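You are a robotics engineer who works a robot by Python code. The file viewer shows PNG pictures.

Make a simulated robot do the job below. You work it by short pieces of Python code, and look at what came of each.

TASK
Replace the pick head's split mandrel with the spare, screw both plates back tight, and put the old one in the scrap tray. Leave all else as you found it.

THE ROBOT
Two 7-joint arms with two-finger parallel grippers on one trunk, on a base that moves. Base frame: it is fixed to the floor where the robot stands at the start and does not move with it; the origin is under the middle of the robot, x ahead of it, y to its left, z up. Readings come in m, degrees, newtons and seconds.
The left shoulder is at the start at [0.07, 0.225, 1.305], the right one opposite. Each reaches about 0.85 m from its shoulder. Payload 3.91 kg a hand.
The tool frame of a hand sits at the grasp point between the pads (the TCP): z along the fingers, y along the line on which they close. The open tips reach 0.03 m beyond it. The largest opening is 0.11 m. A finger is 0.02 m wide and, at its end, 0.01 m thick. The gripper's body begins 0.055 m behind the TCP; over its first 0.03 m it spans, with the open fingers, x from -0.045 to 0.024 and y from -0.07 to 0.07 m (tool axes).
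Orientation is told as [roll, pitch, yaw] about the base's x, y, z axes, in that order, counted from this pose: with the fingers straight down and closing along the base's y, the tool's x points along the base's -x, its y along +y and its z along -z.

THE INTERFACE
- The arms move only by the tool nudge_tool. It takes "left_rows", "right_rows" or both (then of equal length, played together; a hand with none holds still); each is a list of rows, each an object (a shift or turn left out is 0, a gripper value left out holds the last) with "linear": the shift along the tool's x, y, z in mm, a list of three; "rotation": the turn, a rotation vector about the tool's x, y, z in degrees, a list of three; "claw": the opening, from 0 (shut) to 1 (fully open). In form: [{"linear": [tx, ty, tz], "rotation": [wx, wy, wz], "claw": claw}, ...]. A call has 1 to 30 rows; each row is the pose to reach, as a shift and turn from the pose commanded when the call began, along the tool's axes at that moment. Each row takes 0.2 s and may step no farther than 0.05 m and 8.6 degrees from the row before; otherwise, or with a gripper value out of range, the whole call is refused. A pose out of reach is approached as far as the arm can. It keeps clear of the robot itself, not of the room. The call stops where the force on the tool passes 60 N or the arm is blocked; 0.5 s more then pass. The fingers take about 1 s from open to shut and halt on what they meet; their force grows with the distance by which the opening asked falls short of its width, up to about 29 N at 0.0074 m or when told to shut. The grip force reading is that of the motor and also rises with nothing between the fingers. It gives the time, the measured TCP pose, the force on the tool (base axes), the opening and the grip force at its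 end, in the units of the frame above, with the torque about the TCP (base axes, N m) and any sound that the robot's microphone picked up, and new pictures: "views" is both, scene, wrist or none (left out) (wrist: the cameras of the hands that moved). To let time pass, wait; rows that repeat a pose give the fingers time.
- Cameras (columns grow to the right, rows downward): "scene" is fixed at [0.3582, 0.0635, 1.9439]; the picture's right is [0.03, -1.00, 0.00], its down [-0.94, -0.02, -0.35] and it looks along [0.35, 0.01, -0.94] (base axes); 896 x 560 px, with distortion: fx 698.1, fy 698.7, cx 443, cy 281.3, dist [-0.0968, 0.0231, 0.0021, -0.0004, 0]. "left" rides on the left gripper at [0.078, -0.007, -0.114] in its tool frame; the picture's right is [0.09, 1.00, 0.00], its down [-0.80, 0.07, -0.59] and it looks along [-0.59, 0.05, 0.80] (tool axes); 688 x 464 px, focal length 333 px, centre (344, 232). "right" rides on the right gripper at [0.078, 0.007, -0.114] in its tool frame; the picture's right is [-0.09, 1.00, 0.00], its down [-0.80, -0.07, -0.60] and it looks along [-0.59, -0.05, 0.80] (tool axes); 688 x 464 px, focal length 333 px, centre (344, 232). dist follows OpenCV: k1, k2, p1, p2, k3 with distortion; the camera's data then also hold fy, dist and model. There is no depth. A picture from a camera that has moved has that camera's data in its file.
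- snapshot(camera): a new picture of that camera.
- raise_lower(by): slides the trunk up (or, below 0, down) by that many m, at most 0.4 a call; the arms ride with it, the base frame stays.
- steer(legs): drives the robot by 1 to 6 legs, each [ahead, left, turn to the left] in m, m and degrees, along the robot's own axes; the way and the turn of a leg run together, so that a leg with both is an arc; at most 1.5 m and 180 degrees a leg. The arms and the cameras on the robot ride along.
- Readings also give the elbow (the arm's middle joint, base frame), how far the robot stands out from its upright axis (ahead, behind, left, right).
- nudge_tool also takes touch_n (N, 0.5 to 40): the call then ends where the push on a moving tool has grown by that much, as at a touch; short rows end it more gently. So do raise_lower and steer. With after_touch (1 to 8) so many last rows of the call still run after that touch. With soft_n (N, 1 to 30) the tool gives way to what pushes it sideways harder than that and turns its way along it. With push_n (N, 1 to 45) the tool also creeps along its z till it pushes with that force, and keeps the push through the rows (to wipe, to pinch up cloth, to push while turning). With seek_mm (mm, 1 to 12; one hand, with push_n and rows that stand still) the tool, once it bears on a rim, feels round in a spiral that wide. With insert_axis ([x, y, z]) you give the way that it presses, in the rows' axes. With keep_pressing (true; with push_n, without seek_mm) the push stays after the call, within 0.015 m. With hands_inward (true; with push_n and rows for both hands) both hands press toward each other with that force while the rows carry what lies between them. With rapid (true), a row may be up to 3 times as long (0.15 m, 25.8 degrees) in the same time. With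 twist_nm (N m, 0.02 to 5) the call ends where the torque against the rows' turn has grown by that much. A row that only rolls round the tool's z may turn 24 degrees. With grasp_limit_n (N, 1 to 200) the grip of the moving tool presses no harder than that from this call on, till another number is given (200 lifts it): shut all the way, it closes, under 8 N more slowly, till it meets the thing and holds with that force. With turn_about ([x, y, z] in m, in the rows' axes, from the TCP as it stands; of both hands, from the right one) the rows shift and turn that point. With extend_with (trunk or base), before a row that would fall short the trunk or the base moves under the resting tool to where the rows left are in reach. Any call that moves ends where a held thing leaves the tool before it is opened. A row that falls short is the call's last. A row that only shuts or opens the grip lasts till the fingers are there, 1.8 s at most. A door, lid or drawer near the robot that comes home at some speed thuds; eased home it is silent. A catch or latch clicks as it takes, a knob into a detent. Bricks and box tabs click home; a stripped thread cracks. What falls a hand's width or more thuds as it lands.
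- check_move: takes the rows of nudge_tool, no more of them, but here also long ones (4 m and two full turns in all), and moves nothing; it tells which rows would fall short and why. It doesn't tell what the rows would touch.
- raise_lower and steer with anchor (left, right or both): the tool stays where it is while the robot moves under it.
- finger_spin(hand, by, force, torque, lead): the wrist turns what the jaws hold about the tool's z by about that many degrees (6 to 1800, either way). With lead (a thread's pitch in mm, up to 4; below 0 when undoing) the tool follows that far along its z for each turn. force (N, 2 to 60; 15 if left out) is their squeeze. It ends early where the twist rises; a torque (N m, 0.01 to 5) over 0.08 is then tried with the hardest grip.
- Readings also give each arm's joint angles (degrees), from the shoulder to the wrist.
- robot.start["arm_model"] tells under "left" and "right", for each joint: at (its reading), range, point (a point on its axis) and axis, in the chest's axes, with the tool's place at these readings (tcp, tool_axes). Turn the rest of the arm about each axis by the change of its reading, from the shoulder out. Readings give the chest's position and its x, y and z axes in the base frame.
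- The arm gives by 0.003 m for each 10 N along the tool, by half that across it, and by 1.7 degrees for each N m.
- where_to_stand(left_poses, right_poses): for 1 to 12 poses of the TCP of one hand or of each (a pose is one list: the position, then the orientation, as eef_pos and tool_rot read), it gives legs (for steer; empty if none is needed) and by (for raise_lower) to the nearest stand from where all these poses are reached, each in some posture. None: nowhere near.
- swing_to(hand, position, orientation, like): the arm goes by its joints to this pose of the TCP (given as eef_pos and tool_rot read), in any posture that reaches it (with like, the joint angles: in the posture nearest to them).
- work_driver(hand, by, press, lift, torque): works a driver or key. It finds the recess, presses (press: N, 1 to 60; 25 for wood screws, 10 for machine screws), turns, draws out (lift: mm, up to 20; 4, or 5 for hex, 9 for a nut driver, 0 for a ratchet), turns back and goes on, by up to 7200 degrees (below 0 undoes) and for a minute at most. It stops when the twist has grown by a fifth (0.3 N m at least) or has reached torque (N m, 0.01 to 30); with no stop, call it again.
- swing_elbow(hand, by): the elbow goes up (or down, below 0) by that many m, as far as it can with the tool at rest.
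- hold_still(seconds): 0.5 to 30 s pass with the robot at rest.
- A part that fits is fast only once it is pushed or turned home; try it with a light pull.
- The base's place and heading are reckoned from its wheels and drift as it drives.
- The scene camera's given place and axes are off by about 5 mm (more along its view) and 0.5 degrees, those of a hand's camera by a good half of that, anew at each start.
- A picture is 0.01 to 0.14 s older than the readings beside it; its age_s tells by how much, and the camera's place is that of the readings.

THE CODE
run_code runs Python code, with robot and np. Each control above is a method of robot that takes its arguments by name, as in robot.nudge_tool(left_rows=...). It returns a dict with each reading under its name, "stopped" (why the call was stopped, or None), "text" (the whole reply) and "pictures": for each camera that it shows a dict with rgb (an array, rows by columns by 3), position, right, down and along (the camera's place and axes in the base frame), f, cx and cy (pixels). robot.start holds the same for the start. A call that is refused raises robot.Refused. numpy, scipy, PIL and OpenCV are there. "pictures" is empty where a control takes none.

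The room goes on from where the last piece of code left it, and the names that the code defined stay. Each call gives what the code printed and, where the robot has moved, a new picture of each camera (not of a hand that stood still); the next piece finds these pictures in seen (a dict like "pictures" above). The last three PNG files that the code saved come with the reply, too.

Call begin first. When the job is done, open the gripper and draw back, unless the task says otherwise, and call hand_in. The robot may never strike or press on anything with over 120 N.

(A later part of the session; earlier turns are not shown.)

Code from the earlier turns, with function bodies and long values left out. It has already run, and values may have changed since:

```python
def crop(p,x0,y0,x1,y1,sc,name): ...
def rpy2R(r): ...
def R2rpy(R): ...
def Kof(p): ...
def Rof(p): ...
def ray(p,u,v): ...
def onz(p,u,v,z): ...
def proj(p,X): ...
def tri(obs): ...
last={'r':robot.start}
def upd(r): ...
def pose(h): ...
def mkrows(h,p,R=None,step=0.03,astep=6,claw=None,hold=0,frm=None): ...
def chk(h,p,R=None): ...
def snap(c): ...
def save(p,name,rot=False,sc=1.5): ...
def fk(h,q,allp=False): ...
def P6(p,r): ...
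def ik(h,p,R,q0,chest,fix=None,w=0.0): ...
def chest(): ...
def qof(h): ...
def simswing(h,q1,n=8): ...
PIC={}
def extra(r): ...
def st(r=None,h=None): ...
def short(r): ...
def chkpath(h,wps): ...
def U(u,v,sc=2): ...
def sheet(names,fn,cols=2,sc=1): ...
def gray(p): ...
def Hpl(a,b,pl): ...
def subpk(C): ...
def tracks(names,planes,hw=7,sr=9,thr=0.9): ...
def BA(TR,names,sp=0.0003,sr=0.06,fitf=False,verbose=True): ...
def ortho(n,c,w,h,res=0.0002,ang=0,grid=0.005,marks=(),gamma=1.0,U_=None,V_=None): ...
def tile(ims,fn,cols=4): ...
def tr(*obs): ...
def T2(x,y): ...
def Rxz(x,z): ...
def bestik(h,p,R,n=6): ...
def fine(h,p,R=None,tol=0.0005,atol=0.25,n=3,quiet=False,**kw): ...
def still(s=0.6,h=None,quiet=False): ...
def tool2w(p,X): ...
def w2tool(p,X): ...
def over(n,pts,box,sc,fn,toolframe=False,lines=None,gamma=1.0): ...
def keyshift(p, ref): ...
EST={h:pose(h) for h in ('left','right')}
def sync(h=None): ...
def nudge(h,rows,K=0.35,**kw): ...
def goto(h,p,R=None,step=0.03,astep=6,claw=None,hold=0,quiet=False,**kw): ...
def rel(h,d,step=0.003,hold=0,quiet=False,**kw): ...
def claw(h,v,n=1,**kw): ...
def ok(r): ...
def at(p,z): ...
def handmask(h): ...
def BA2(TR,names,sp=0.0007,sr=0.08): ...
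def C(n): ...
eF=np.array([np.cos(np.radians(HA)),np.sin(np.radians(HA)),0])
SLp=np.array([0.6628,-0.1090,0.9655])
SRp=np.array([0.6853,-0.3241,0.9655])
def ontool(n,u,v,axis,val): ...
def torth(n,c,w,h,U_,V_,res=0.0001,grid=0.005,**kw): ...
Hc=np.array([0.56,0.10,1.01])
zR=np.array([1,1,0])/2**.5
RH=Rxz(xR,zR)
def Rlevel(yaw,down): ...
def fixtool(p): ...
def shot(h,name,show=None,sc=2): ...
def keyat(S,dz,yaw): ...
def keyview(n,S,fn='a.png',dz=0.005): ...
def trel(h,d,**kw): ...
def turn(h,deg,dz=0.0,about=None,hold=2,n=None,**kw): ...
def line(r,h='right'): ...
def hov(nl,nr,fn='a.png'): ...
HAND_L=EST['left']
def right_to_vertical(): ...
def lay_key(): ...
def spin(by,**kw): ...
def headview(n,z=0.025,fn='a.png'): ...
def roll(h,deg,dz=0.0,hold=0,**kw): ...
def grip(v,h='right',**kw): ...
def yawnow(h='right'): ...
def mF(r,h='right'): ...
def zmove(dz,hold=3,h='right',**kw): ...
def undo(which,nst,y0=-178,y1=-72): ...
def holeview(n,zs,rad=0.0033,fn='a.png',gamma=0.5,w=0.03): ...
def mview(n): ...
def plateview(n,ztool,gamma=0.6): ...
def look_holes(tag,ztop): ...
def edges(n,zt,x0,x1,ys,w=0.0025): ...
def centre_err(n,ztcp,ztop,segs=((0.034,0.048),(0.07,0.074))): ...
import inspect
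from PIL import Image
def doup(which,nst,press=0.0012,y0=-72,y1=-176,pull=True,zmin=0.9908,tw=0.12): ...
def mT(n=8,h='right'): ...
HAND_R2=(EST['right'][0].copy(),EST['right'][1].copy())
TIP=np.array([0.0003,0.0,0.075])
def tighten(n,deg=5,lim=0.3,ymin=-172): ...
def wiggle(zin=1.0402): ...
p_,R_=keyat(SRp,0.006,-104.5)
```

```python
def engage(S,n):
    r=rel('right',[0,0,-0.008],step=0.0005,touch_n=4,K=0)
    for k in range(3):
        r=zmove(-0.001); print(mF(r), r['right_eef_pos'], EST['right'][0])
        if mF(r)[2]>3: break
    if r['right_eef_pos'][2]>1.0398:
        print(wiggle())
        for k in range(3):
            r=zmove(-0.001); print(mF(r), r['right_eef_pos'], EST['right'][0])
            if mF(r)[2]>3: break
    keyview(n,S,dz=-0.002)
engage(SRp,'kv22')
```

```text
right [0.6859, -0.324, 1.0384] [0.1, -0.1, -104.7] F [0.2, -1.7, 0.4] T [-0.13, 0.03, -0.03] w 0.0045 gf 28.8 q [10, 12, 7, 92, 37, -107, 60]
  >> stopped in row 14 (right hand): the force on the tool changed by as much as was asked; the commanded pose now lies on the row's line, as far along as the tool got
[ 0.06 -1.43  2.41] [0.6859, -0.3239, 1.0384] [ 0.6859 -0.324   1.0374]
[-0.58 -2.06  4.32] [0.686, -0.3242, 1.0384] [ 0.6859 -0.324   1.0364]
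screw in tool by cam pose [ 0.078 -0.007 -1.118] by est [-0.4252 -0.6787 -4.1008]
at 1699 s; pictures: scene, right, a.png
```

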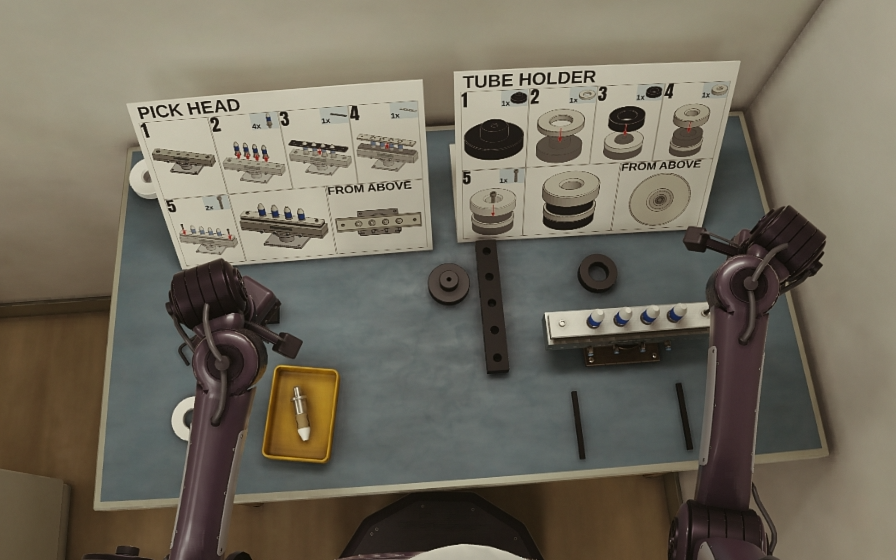

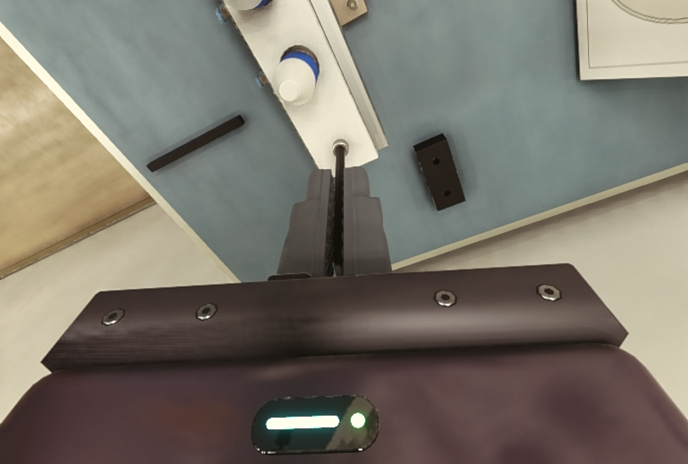

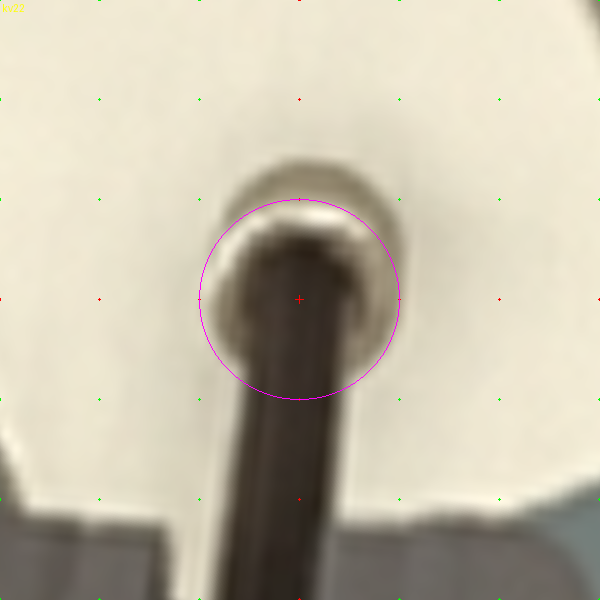

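```python
def tighten(n,deg=5,wlim=0.0056,ymin=-176):
    for k in range(n):
        if yawnow()-deg<ymin: print('end of stroke'); return False
        r=turn('right',-deg,about=TIP,hold=2,K=0)
        T,F=mT(4); rr=last['r']
        print('cmd',round(yawnow(),1),'rot',rr['right_tool_rot'],'z',rr['right_eef_pos'][2],'T',T,'F',F,'w',rr['right_grip_width'],r['stopped'] or ''); extra(r)
        if rr['right_grip_width']>wlim or T[2]>0.4 or r['stopped']: return True
    return False
r=rel('right',[0,-0.0003,0],K=0,quiet=True)
print(tighten(15,5))
```

```text
cmd -109.7 rot [-0.1, -0.1, -109.3] z 1.0384 T [-0.11   0.082  0.04 ] F [-0.95 -0.92  3.92] w 0.0045 
cmd -114.7 rot [0.0, 0.2, -114.4] z 1.0384 T [-0.03   0.118  0.075] F [-1.38  0.28  3.85] w 0.0045 
cmd -119.7 rot [-0.2, 0.0, -119.5] z 1.0384 T [-0.068  0.092  0.07 ] F [-1.   -0.12  4.15] w 0.0045 
cmd -124.7 rot [-0.1, -0.2, -124.3] z 1.0394 T [-0.095  0.088  0.08 ] F [-0.42 -0.9   3.82] w 0.0045 
cmd -129.7 rot [-0.1, 0.3, -129.2] z 1.0392 T [-0.002 -0.015  0.115] F [1.5  0.4  3.55] w 0.0046 
cmd -134.7 rot [0.1, -0.1, -134.2] z 1.0396 T [-0.062  0.098  0.078] F [-0.4  -0.2   4.62] w 0.0045 
cmd -139.7 rot [-0.3, 0.3, -139.2] z 1.0396 T [0.022 0.1   0.132] F [0.05 1.23 4.85] w 0.0049 
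cmd -144.7 rot [-0.4, -0.2, -144.3] z 1.0396 T [0.015 0.112 0.105] F [-0.28  0.98  3.62] w 0.0051 
cmd -149.7 rot [-0.4, 0.3, -149.0] z 1.0396 T [0.042 0.155 0.122] F [-0.68  1.55  4.38] w 0.0055 
cmd -154.7 rot [-0.3, 0.4, -154.5] z 1.0397 T [0.05  0.042 0.105] F [0.35 1.3  3.6 ] w 0.0056 
cmd -159.7 rot [-0.1, 0.0, -159.2] z 1.0389 T [0.032 0.1   0.12 ] F [-0.62  0.92  4.3 ] w 0.0058 
True
at 1721 s; pictures: scene, right
```

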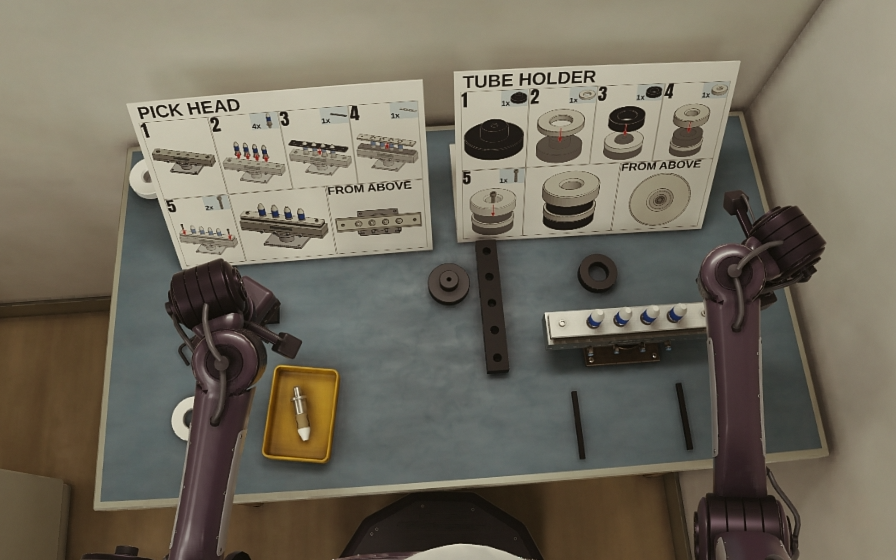

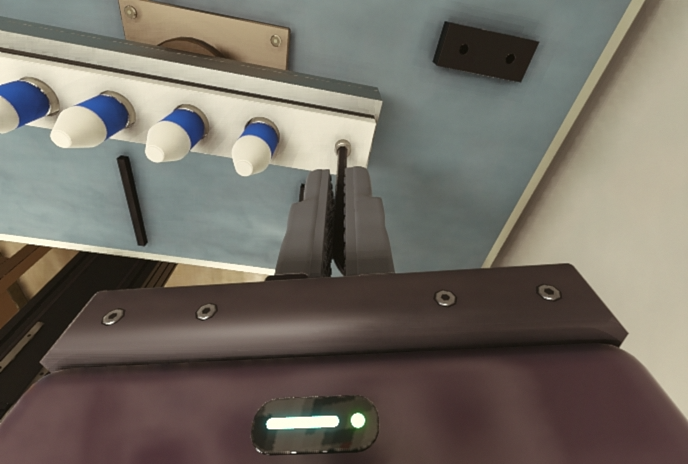

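```python
p=shot('right','kv23')
ims=[]
for n_ in ['kv15','kv19','kv22','kv23']:
    a_=np.asarray(PIC[n_]['rgb']).astype(np.uint8)[125:285,305:375]
    a_=((a_/255.)**0.5*255).astype(np.uint8)
    ims.append(Image.fromarray(a_).resize((70*5,160*5),Image.BICUBIC))
tile(ims,'a.png')
print(last['r']['text'])
```

```text
time_s: 1720.7
left_eef_pos: [0.5992, 0.3203, 1.0415]
left_tool_rot: [0.0, -0.1, 59.9]
left_force: [-0.3, 0.8, -0.1]
left_mean force: [-0.23, -0.69, -0.27]
left_wrist_torque: [0.03, 0.0, 0.03]
left_grip_width: 0.0215
left_gripper_force: 0.1
left_joint angles: [-8.8, 9.4, -3.4, 115.9, 28.6, -108.3, 37.3]
left_elbow: [0.2526, 0.3241, 1.1485]
right_eef_pos: [0.6859, -0.3227, 1.0389]
right_tool_rot: [-0.1, 0.0, -159.2]
right_force: [-0.6, 1.0, 3.8]
right_mean force: [-0.91, 1.11, 4.05]
right_wrist_torque: [0.07, 0.14, 0.17]
right_grip_width: 0.0058
right_gripper_force: 29.5
right_joint angles: [12.8, 17.2, -1.1, 88.5, 57.4, -110.7, 101.0]
right_elbow: [0.3621, -0.2629, 1.1687]
right joints allow a turn about the tool's z of: [80.0, -100.0]
trunk travel left (down, up): [-0.938, 0.002]
robot x, y, heading: [0.2058, 0.0475, -0.0]
stands out: [0.577, 0.265, 0.329, 0.437]
chest position: [0.2109, 0.0512, 1.443]
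chest axes: [[1.0, 0.002, -0.0024], [-0.002, 1.0, -0.0001], [0.0024, 0.0001, 1.0]]
stops so far: 1
at 1721 s; pictures: a.png
```

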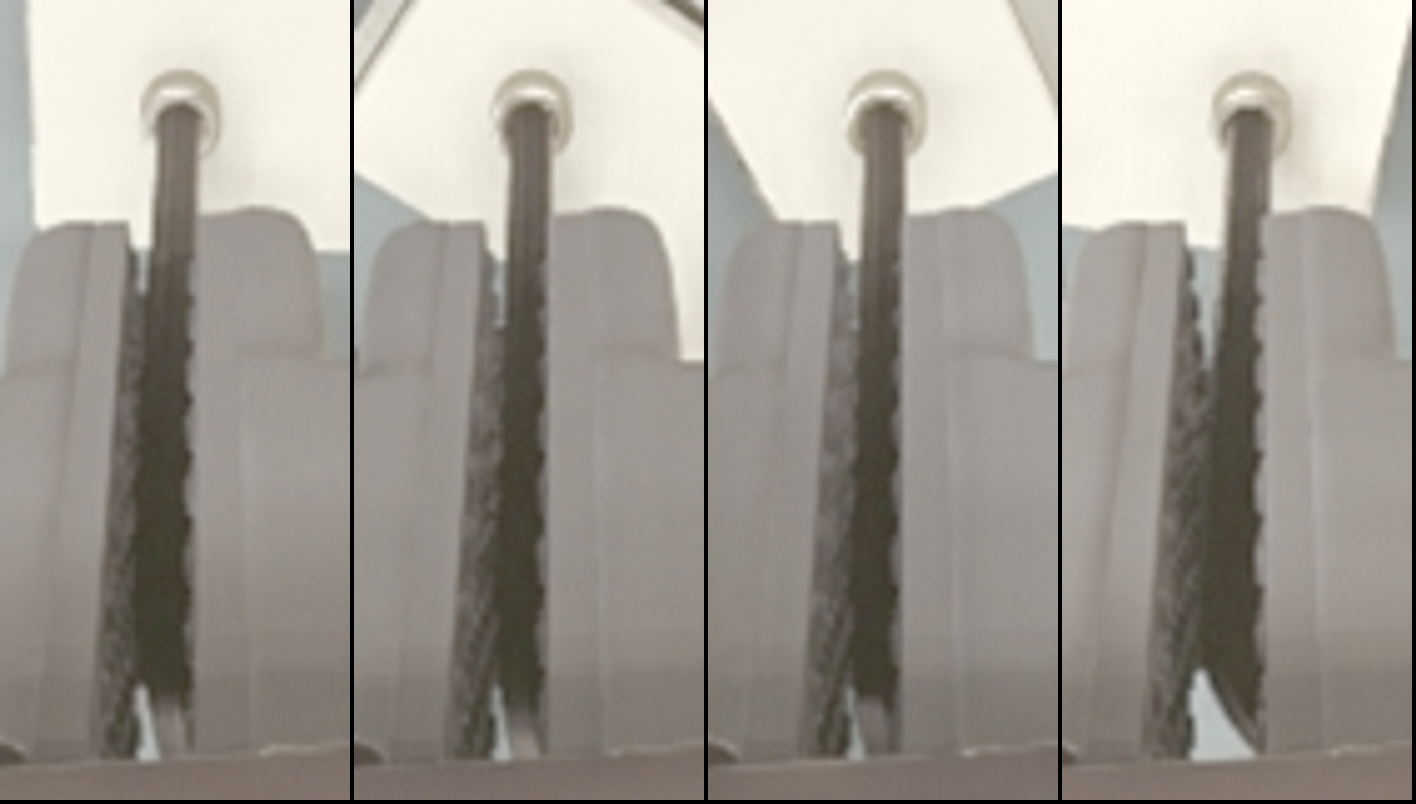

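```python
print(tighten(4,4,wlim=0.0085))
p=shot('right','kv24')
ims=[]
for n_ in ['kv22','kv23','kv24']:
    a_=np.asarray(PIC[n_]['rgb']).astype(np.uint8)[125:285,305:375]
    a_=((a_/255.)**0.5*255).astype(np.uint8)
    ims.append(Image.fromarray(a_).resize((70*5,160*5),Image.BICUBIC))
tile(ims,'a.png')
```

```text
cmd -163.7 rot [-0.6, 0.1, -163.3] z 1.039 T [0.032 0.19  0.105] F [-1.38  1.62  6.65] w 0.0059 
cmd -167.7 rot [-0.5, 0.1, -167.3] z 1.039 T [0.08  0.153 0.073] F [-1.05  1.5   6.1 ] w 0.0059 
cmd -171.7 rot [-0.5, -0.3, -171.3] z 1.0392 T [0.122 0.132 0.068] F [-0.62  1.67  6.28] w 0.0059 
cmd -175.7 rot [-0.5, -0.2, -175.4] z 1.0376 T [0.06  0.14  0.028] F [-1.32  1.23  5.2 ] w 0.0054 
False
at 1728 s; pictures: scene, right, a.png
```

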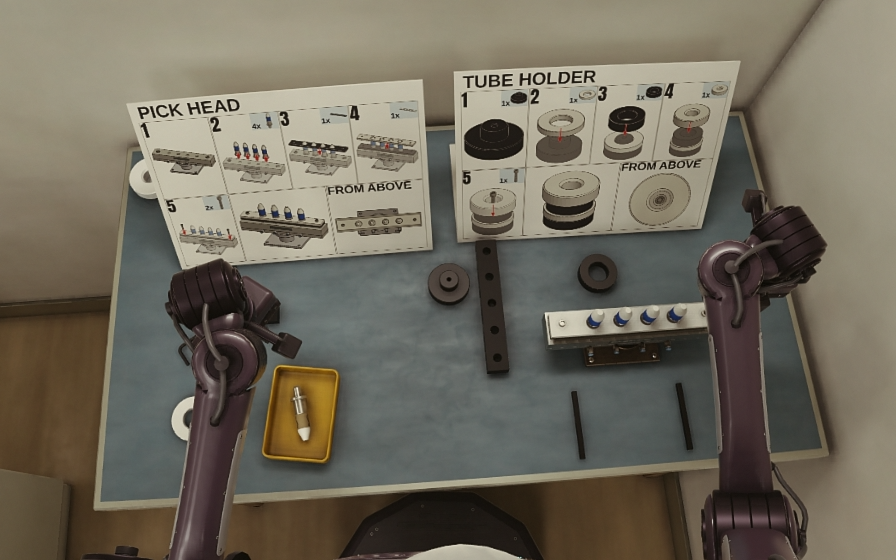

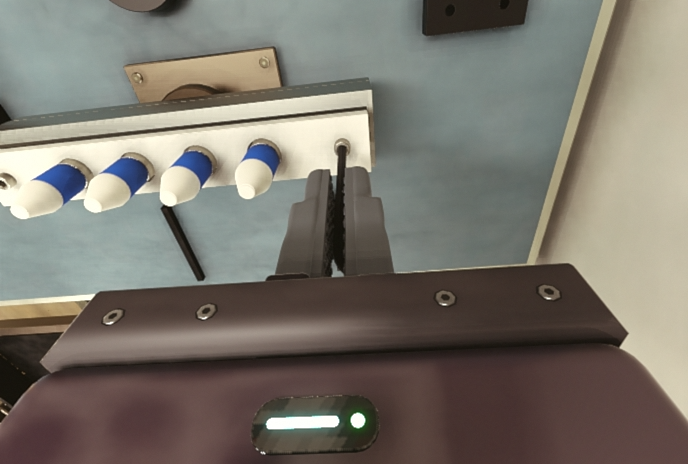

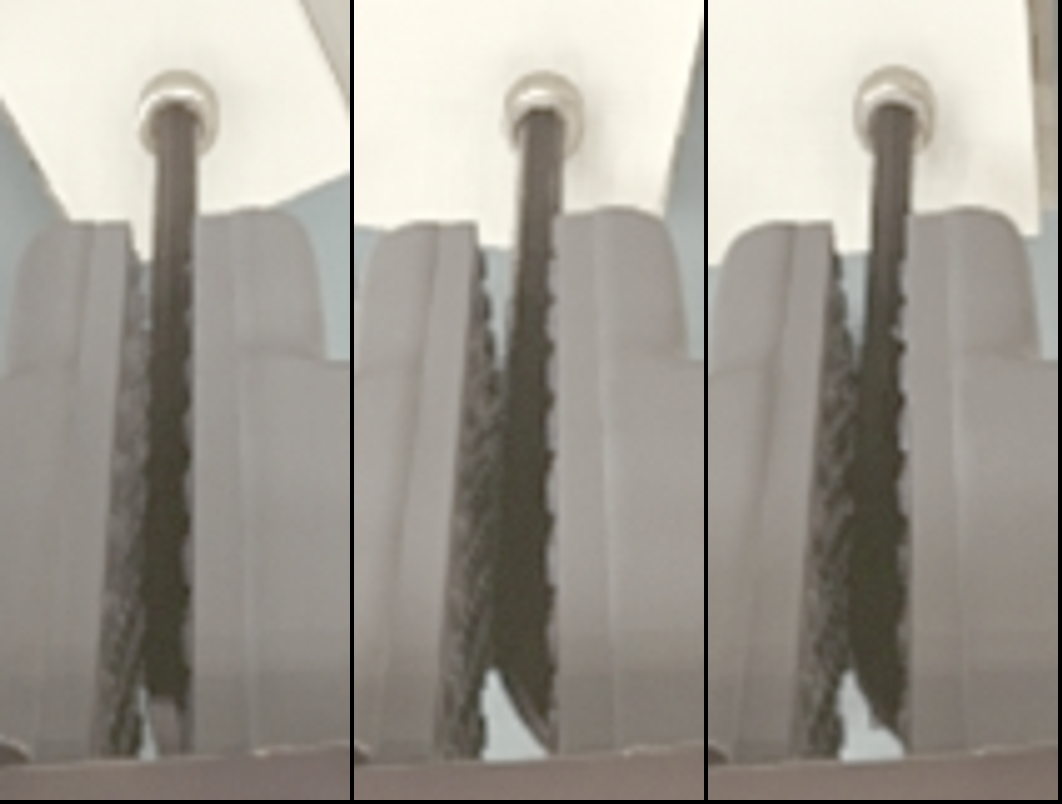

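```python
for k in range(16):
    r=turn('right',3,about=TIP,hold=2,K=0); T,F=mT(3); rr=last['r']
    print('cmd',round(yawnow(),1),'rot',rr['right_tool_rot'],'z',rr['right_eef_pos'][2],'T',T,'F',F,'w',rr['right_grip_width'])
    if rr['right_grip_width']<0.0047 and T[2]<0.05: break
    if T[2]<-0.13: break
p=shot('right','kv25')
ims=[]
for n_ in ['kv22','kv24','kv25']:
    a_=np.asarray(PIC[n_]['rgb']).astype(np.uint8)[125:285,305:375]
    a_=((a_/255.)**0.5*255).astype(np.uint8)
    ims.append(Image.fromarray(a_).resize((70*5,160*5),Image.BICUBIC))
tile(ims,'a.png')
```

```text
cmd -172.7 rot [-0.1, 0.1, -172.9] z 1.0376 T [0.05  0.147 0.003] F [-1.47  0.23  4.53] w 0.005
cmd -169.7 rot [-0.4, -0.4, -169.7] z 1.0376 T [0.037 0.193 0.007] F [-1.73  0.6   5.27] w 0.0049
cmd -166.7 rot [-0.5, -0.1, -166.7] z 1.0385 T [ 0.047  0.137 -0.01 ] F [-1.57  0.97  4.07] w 0.0053
cmd -163.7 rot [-0.4, 0.2, -163.7] z 1.0385 T [ 0.037  0.183 -0.033] F [-1.77  0.47  4.7 ] w 0.0053
cmd -160.7 rot [-0.5, -0.3, -160.5] z 1.0386 T [-0.033  0.193 -0.04 ] F [-1.97 -0.33  4.5 ] w 0.0053
cmd -157.7 rot [-0.4, 0.0, -157.7] z 1.0387 T [-0.023  0.123  0.007] F [-1.67 -0.87  3.97] w 0.0053
cmd -154.7 rot [-0.6, -0.1, -154.6] z 1.0387 T [-0.033  0.167  0.013] F [-1.6  -0.3   4.53] w 0.0052
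cmd -151.7 rot [-0.3, 0.1, -151.6] z 1.0387 T [-0.01   0.077 -0.01 ] F [-0.37  0.43  3.67] w 0.0052
cmd -148.7 rot [-0.2, 0.1, -148.8] z 1.0387 T [-0.017  0.12  -0.007] F [-1.2  -0.33  4.33] w 0.005
cmd -145.7 rot [-0.2, 0.1, -145.7] z 1.0387 T [-0.053  0.097  0.03 ] F [-0.9 -0.2  6.4] w 0.005
cmd -142.7 rot [-0.3, -0.1, -142.5] z 1.0389 T [-0.01   0.067  0.03 ] F [-0.33 -0.27  4.27] w 0.005
cmd -139.7 rot [-0.1, -0.1, -139.7] z 1.039 T [-0.033  0.143  0.07 ] F [-1.17 -0.37  6.57] w 0.0047
cmd -136.7 rot [0.0, 0.4, -136.3] z 1.0393 T [0.057 0.017 0.06 ] F [0.33 1.33 5.63] w 0.0046
cmd -133.7 rot [-0.2, 0.4, -133.8] z 1.0393 T [0.077 0.047 0.057] F [-0.63  1.3   6.3 ] w 0.0043
cmd -130.7 rot [-0.2, 0.0, -130.3] z 1.0393 T [0.083 0.04  0.043] F [-0.1   0.9   5.83] w 0.0041
at 1752 s; pictures: scene, right, a.png
```

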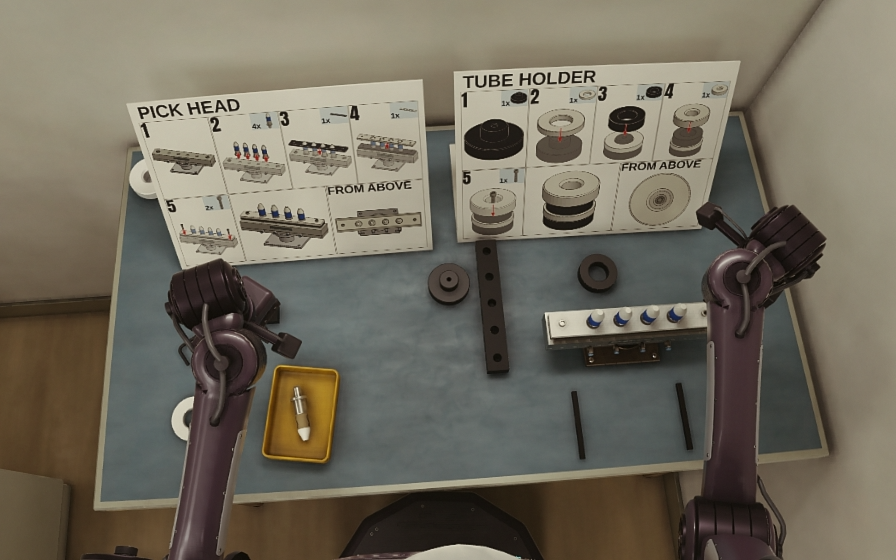

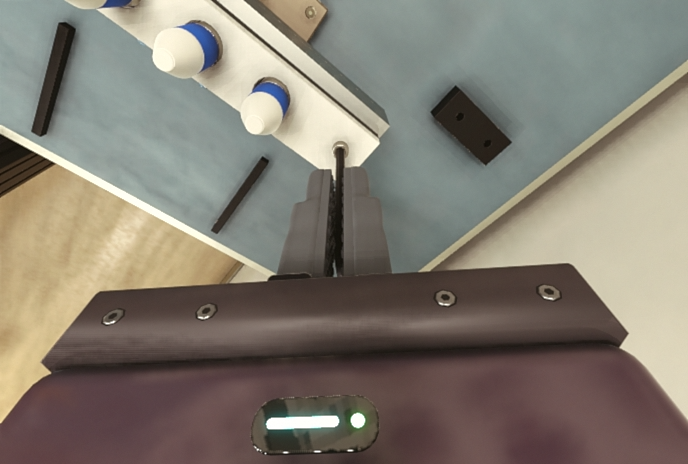

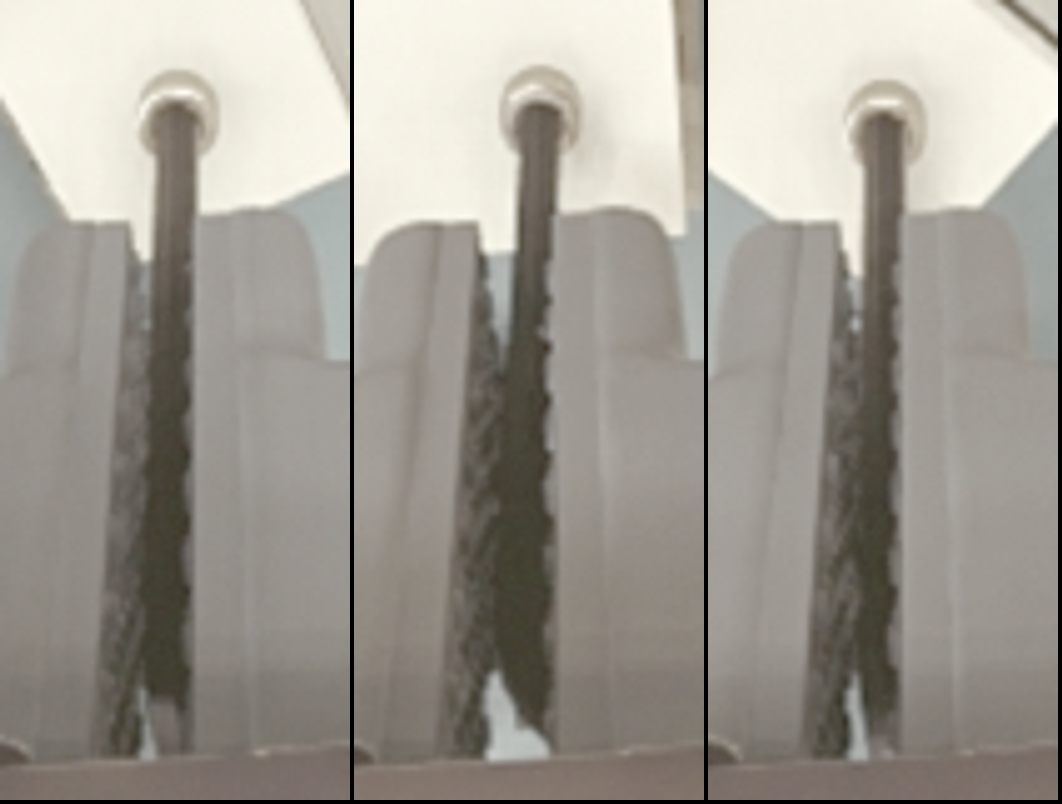

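```python
r=turn('right',2,about=TIP,hold=2,K=0); print(mT(3), yawnow()); YR_HEX=yawnow()
r=rel('right',[0,0,0.008],step=0.0015,K=0)
p_,R_=keyat(SRp,0.013,-104.5)
r=goto('right',p_,R_,step=0.004,quiet=True)
r=goto('right',p_-0.055*eF,R_,step=0.012,quiet=True)
def right_to_level():
    for p_,R_ in [([0.59,-0.15,1.055],rpy2R([0,0,-100])),([0.55,-0.14,1.06],Rlevel(0,60)),([0.55,-0.10,1.07],Rlevel(10,30)),([0.53,-0.03,1.05],Rlevel(30,10)),(Hc-0.07*zR,RH)]:
        r=goto('right',p_,R_,quiet=True)
        if not ok(r): return False
    st(r,'right'); return True
if right_to_level():
    r=goto('right',HAND_R2[0],HAND_R2[1],step=0.012,hold=2)
    r=goto('left',[0.62,0.24,1.06],[0,0,50],step=0.02,quiet=True,claw=0.2)
    r=goto('left',HAND_L[0]+[0,0,0.02],HAND_L[1],step=0.012,touch_n=4,hold=2)
    still(0.5,quiet=True); shot('left','ho8l'); shot('right','ho8r')
    i1=torth('ho8l',[0.025,0,0.048],0.08,0.13,[0,1,0],[1,0,0],res=0.00015)
    i2=torth('ho8r',TIP,0.03,0.03,[0,1,0],[1,0,0],res=0.00005,marks=[(0,0,0.0029)])
    tile([i1,i2],'a.png')
```

```text
(array([0.047, 0.087, 0.05 ]), array([-0.1 ,  0.53,  6.47])) -128.6999711262164
right [0.6862, -0.323, 1.0438] [-0.2, 0.2, -128.9] F [0.6, 0.1, 0.2] T [0.0, 0.0, -0.02] w 0.004 gf 29.3 q [12, 15, 3, 91, 46, -110, 79]
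right [0.51, 0.0526, 1.0099] [90.1, 0.1, -45.0] F [0.0, 0.0, -0.7] T [-0.02, 0.01, 0.03] w 0.004 gf 29.5 q [-35, 19, -26, 101, -15, 28, 82]
right [0.5765, 0.1147, 1.0091] [89.8, -0.2, -44.9] F [0.9, 0.3, 0.8] T [0.0, 0.0, 0.01] w 0.004 gf 29.1 q [-23, 10, -30, 92, -15, 21, 81]
left [0.6123, 0.1475, 1.0575] [-0.3, -0.1, 45.1] F [-0.6, 0.1, 0.3] T [-0.01, 0.01, -0.01] w 0.0215 gf 0.1 q [2, 8, -30, 112, 24, -111, 54]
at 1776 s; pictures: scene, right, left, a.png
```

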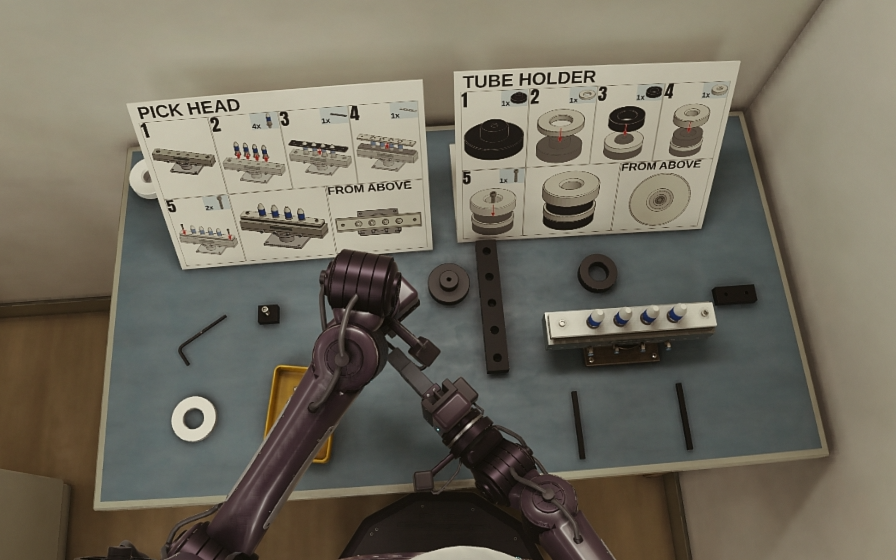

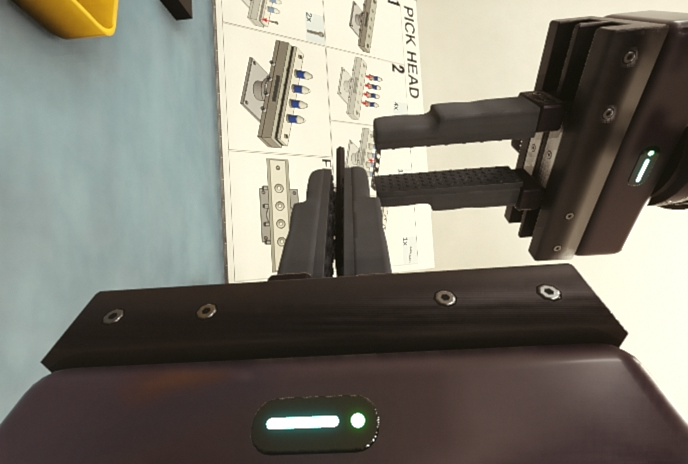

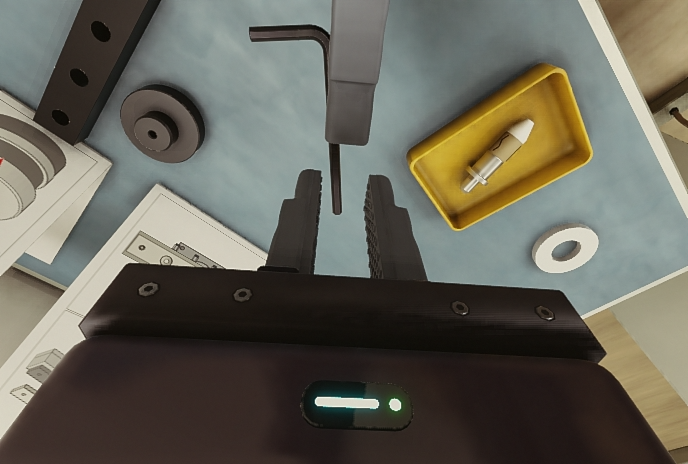

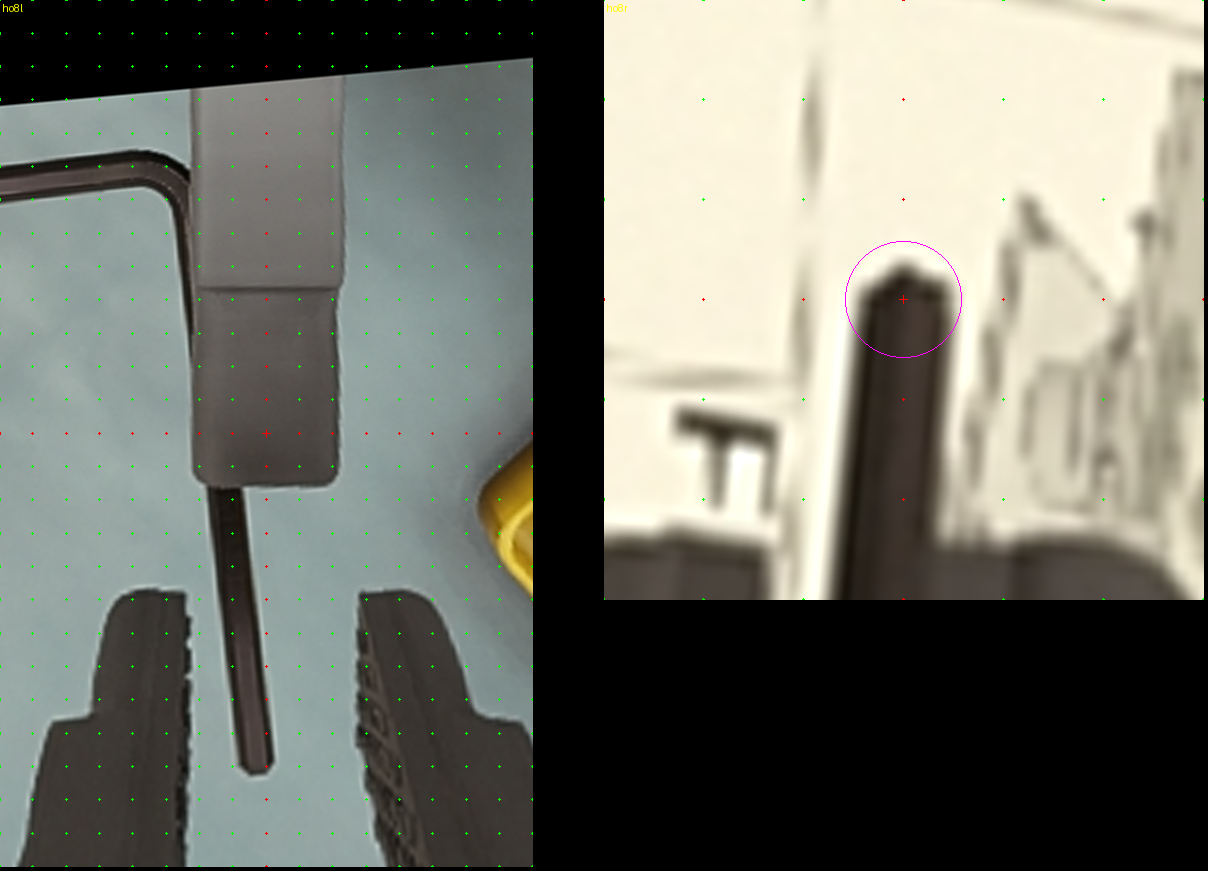

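```python
rows=[{'linear':[-3*i/4,-4*i/4,0],'rotation':[0,0,-6.6*i/4]} for i in range(1,5)]; rows+=[dict(rows[-1])]*2
r=nudge('left',rows); st(r,'left')
r=rel('left',[0,0,-0.0205],step=0.002,touch_n=2.5,hold=2)
still(0.5,quiet=True); shot('left','ho9l'); shot('right','ho9r'); hov('ho9l','ho9r')
```

```text
left [0.616, 0.1495, 1.0562] [-0.1, 0.3, 51.6] F [0.3, -0.7, -0.9] T [0.01, -0.02, 0.03] w 0.0215 gf 0.1 q [3, 8, -31, 110, 26, -111, 58]
left [0.6174, 0.1495, 1.0365] [-0.2, 0.2, 51.5] F [1.4, 0.6, 0.7] T [0.01, 0.0, -0.02] w 0.0215 gf 0.0 q [2, 7, -30, 108, 26, -108, 57]
at 1780 s; pictures: scene, left, a.png
```

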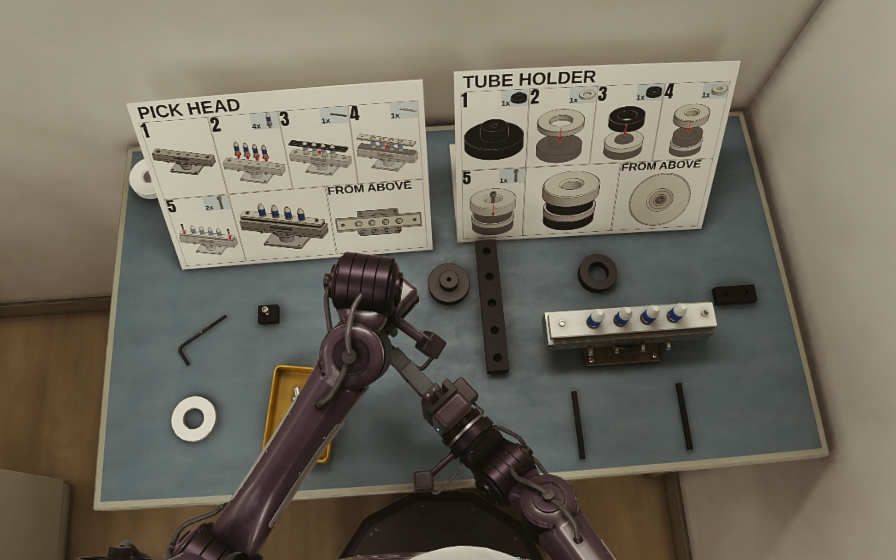

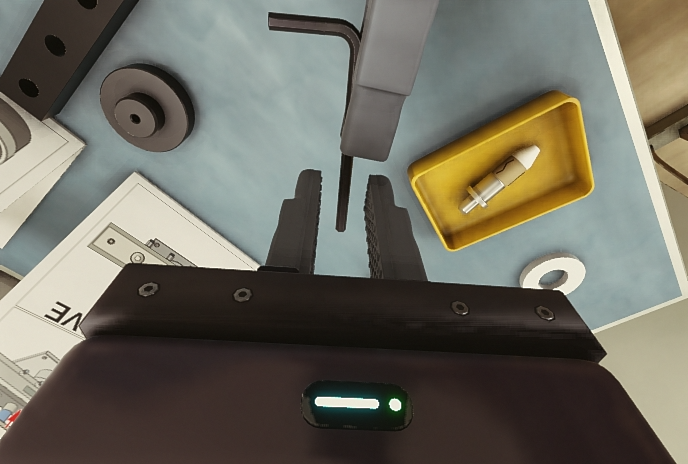

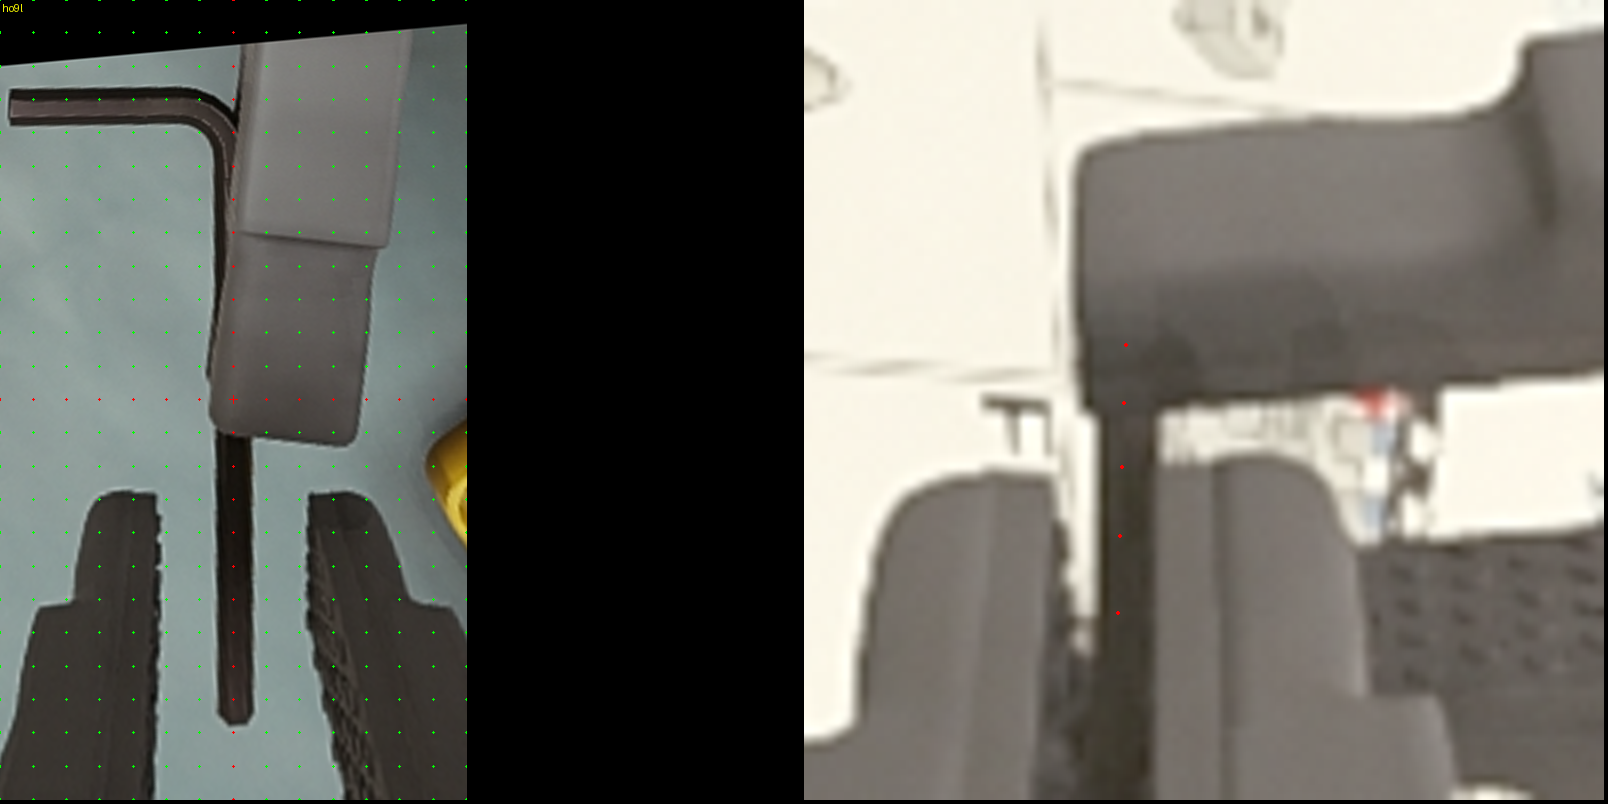

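```python
r=trel('left',[0,0.0002,0],hold=0,K=0,quiet=True) if 'quiet' in inspect.signature(trel).parameters else trel('left',[0,0.0002,0],hold=0,K=0)
r=claw('left',0.0,grasp_limit_n=200); st(r,'right')
r=claw('right',0.25)
r=goto('right',HAND_R2[0]-0.02*zR,HAND_R2[1],step=0.004,touch_n=3,quiet=True)
r=goto('left',HAND_L[0],HAND_L[1],step=0.002,astep=2,hold=2)
r=goto('right',HAND_R2[0]-0.002*zR-0.004*HAND_R2[1][:,0],HAND_R2[1],step=0.003,touch_n=3,hold=2)
still(0.5,quiet=True); shot('left','hoAl'); shot('right','hoAr'); hov('hoAl','hoAr')
```

```text
left [0.6162, 0.15, 1.0367] [-0.1, 0.2, 51.5] F [-0.4, -1.2, -0.2] T [-0.04, 0.02, 0.02] w 0.0215 gf 0.0 q [2, 7, -30, 108, 26, -108, 57]
left [0.6167, 0.1498, 1.0372] [-0.2, 0.3, 51.7] F [0.4, -0.7, -0.3] T [-0.02, 0.01, 0.12] w 0.0044 gf 28.2 q [2, 7, -30, 108, 26, -108, 57]
right [0.5762, 0.1133, 1.0085] [89.8, -0.2, -44.9] F [-1.1, 1.1, 0.4] T [-0.03, 0.0, -0.05] w 0.004 gf 29.0 q [-23, 10, -30, 92, -15, 21, 81]
right [0.5774, 0.1127, 1.008] [90.1, -0.4, -45.1] F [-0.1, 0.3, -0.3] T [0.01, 0.0, -0.01] w 0.0271 gf 0.0 q [-23, 10, -30, 92, -14, 21, 80]
left [0.6126, 0.1498, 1.0371] [0.0, 0.4, 45.2] F [0.2, -0.4, -0.1] T [0.02, 0.0, 0.02] w 0.0044 gf 28.7 q [1, 7, -30, 109, 24, -108, 53]
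right [0.5783, 0.1085, 1.0096] [90.1, -0.4, -44.9] F [-0.3, -0.1, -0.1] T [0.0, 0.02, 0.02] w 0.0271 gf 0.1 q [-23, 10, -30, 92, -15, 21, 81]
at 1788 s; pictures: scene, right, left, a.png
```

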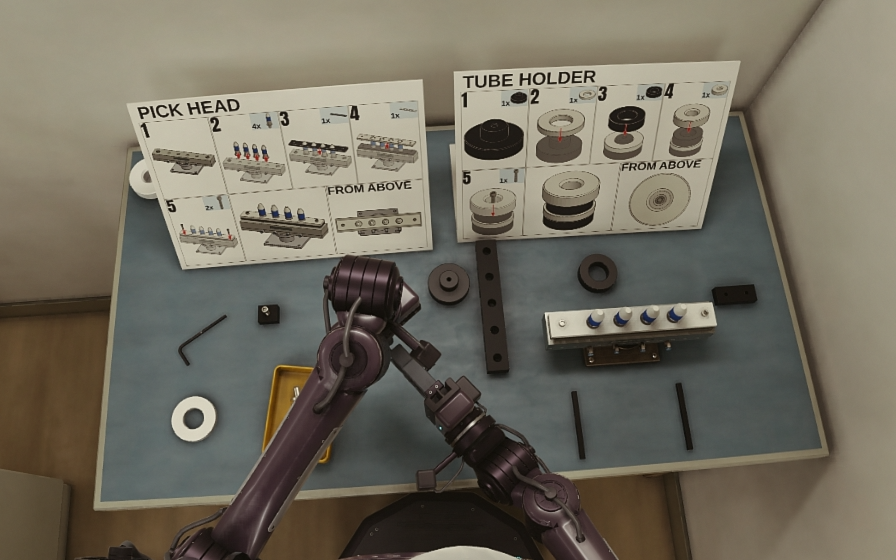

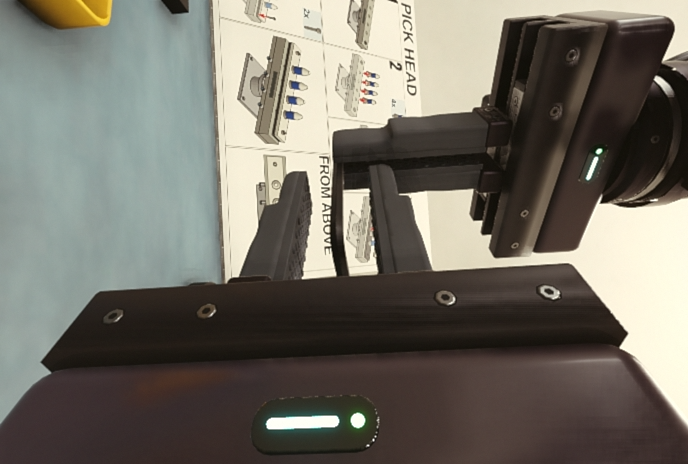

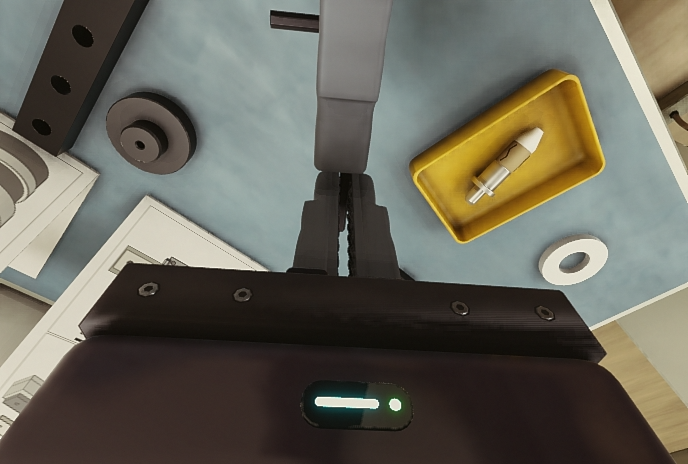

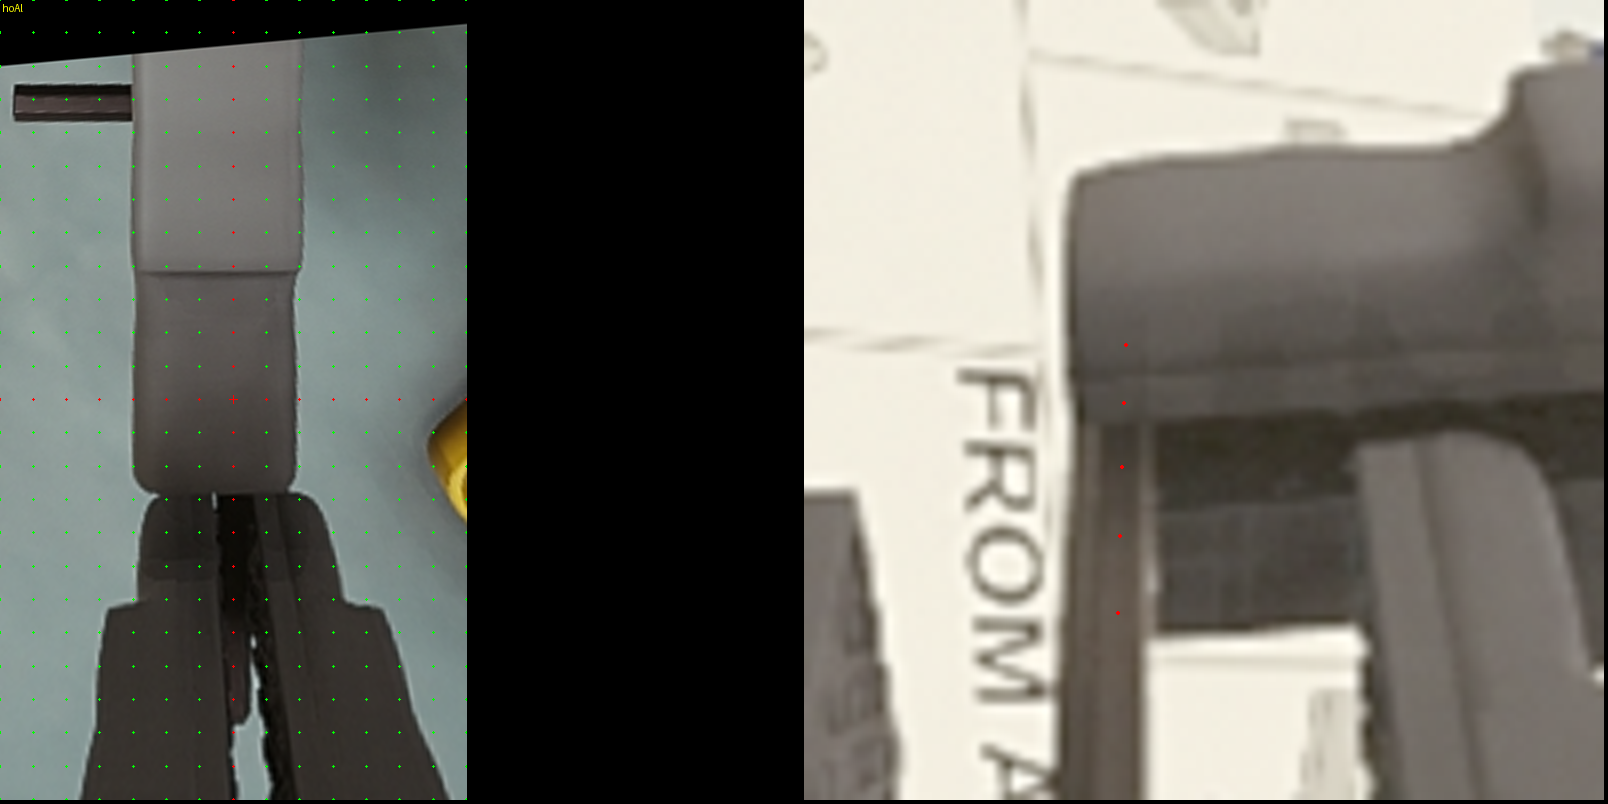

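```python
r=trel('right',[0,-0.0006,0],hold=2,K=0)
r=claw('right',0.0,grasp_limit_n=200); st(r,'left')
r=claw('left',0.2)
r=rel('left',[0,0,0.015],step=0.003)
still(0.5,quiet=True); shot('left','hoBl'); shot('right','hoBr')
HAND_R3=(EST['right'][0].copy(),EST['right'][1].copy())
i1=torth('hoBl',[0.025,0,0.043],0.08,0.13,[0,1,0],[1,0,0],res=0.00015)
i2=torth('hoBr',[0.0035,0,0.075],0.03,0.03,[0,1,0],[1,0,0],res=0.00005,marks=[(0,0,0.0029)])
i3=torth('ho7l',[0.025,0,0.043],0.08,0.13,[0,1,0],[1,0,0],res=0.00015)
tile([i1,i3,i2],'a.png')
```

```text
right [0.5771, 0.1085, 1.0069] [90.1, -0.4, -44.9] F [0.1, 0.0, 0.9] T [0.0, 0.01, 0.02] w 0.0271 gf 0.0 q [-23, 10, -30, 92, -15, 21, 81]
right [0.5773, 0.1087, 1.0073] [90.3, -0.2, -45.3] F [-0.1, -0.4, 1.2] T [0.02, -0.03, 0.03] w 0.0045 gf 29.3 q [-23, 10, -30, 92, -15, 22, 81]
left [0.6127, 0.15, 1.0366] [0.0, 0.4, 45.2] F [-0.3, 0.3, 0.3] T [0.02, -0.02, 0.01] w 0.0044 gf 28.6 q [1, 7, -30, 109, 24, -108, 53]
left [0.6128, 0.1498, 1.0371] [-0.1, 0.3, 45.2] F [0.1, 0.5, -0.7] T [-0.03, 0.0, 0.0] w 0.0215 gf 0.2 q [1, 7, -30, 109, 24, -108, 53]
left [0.6126, 0.1497, 1.0509] [-0.2, 0.2, 45.1] F [-0.2, -0.1, -0.1] T [-0.02, -0.01, -0.03] w 0.0215 gf 0.1 q [2, 8, -30, 111, 23, -110, 53]
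at 1793 s; pictures: scene, right, left, a.png
```

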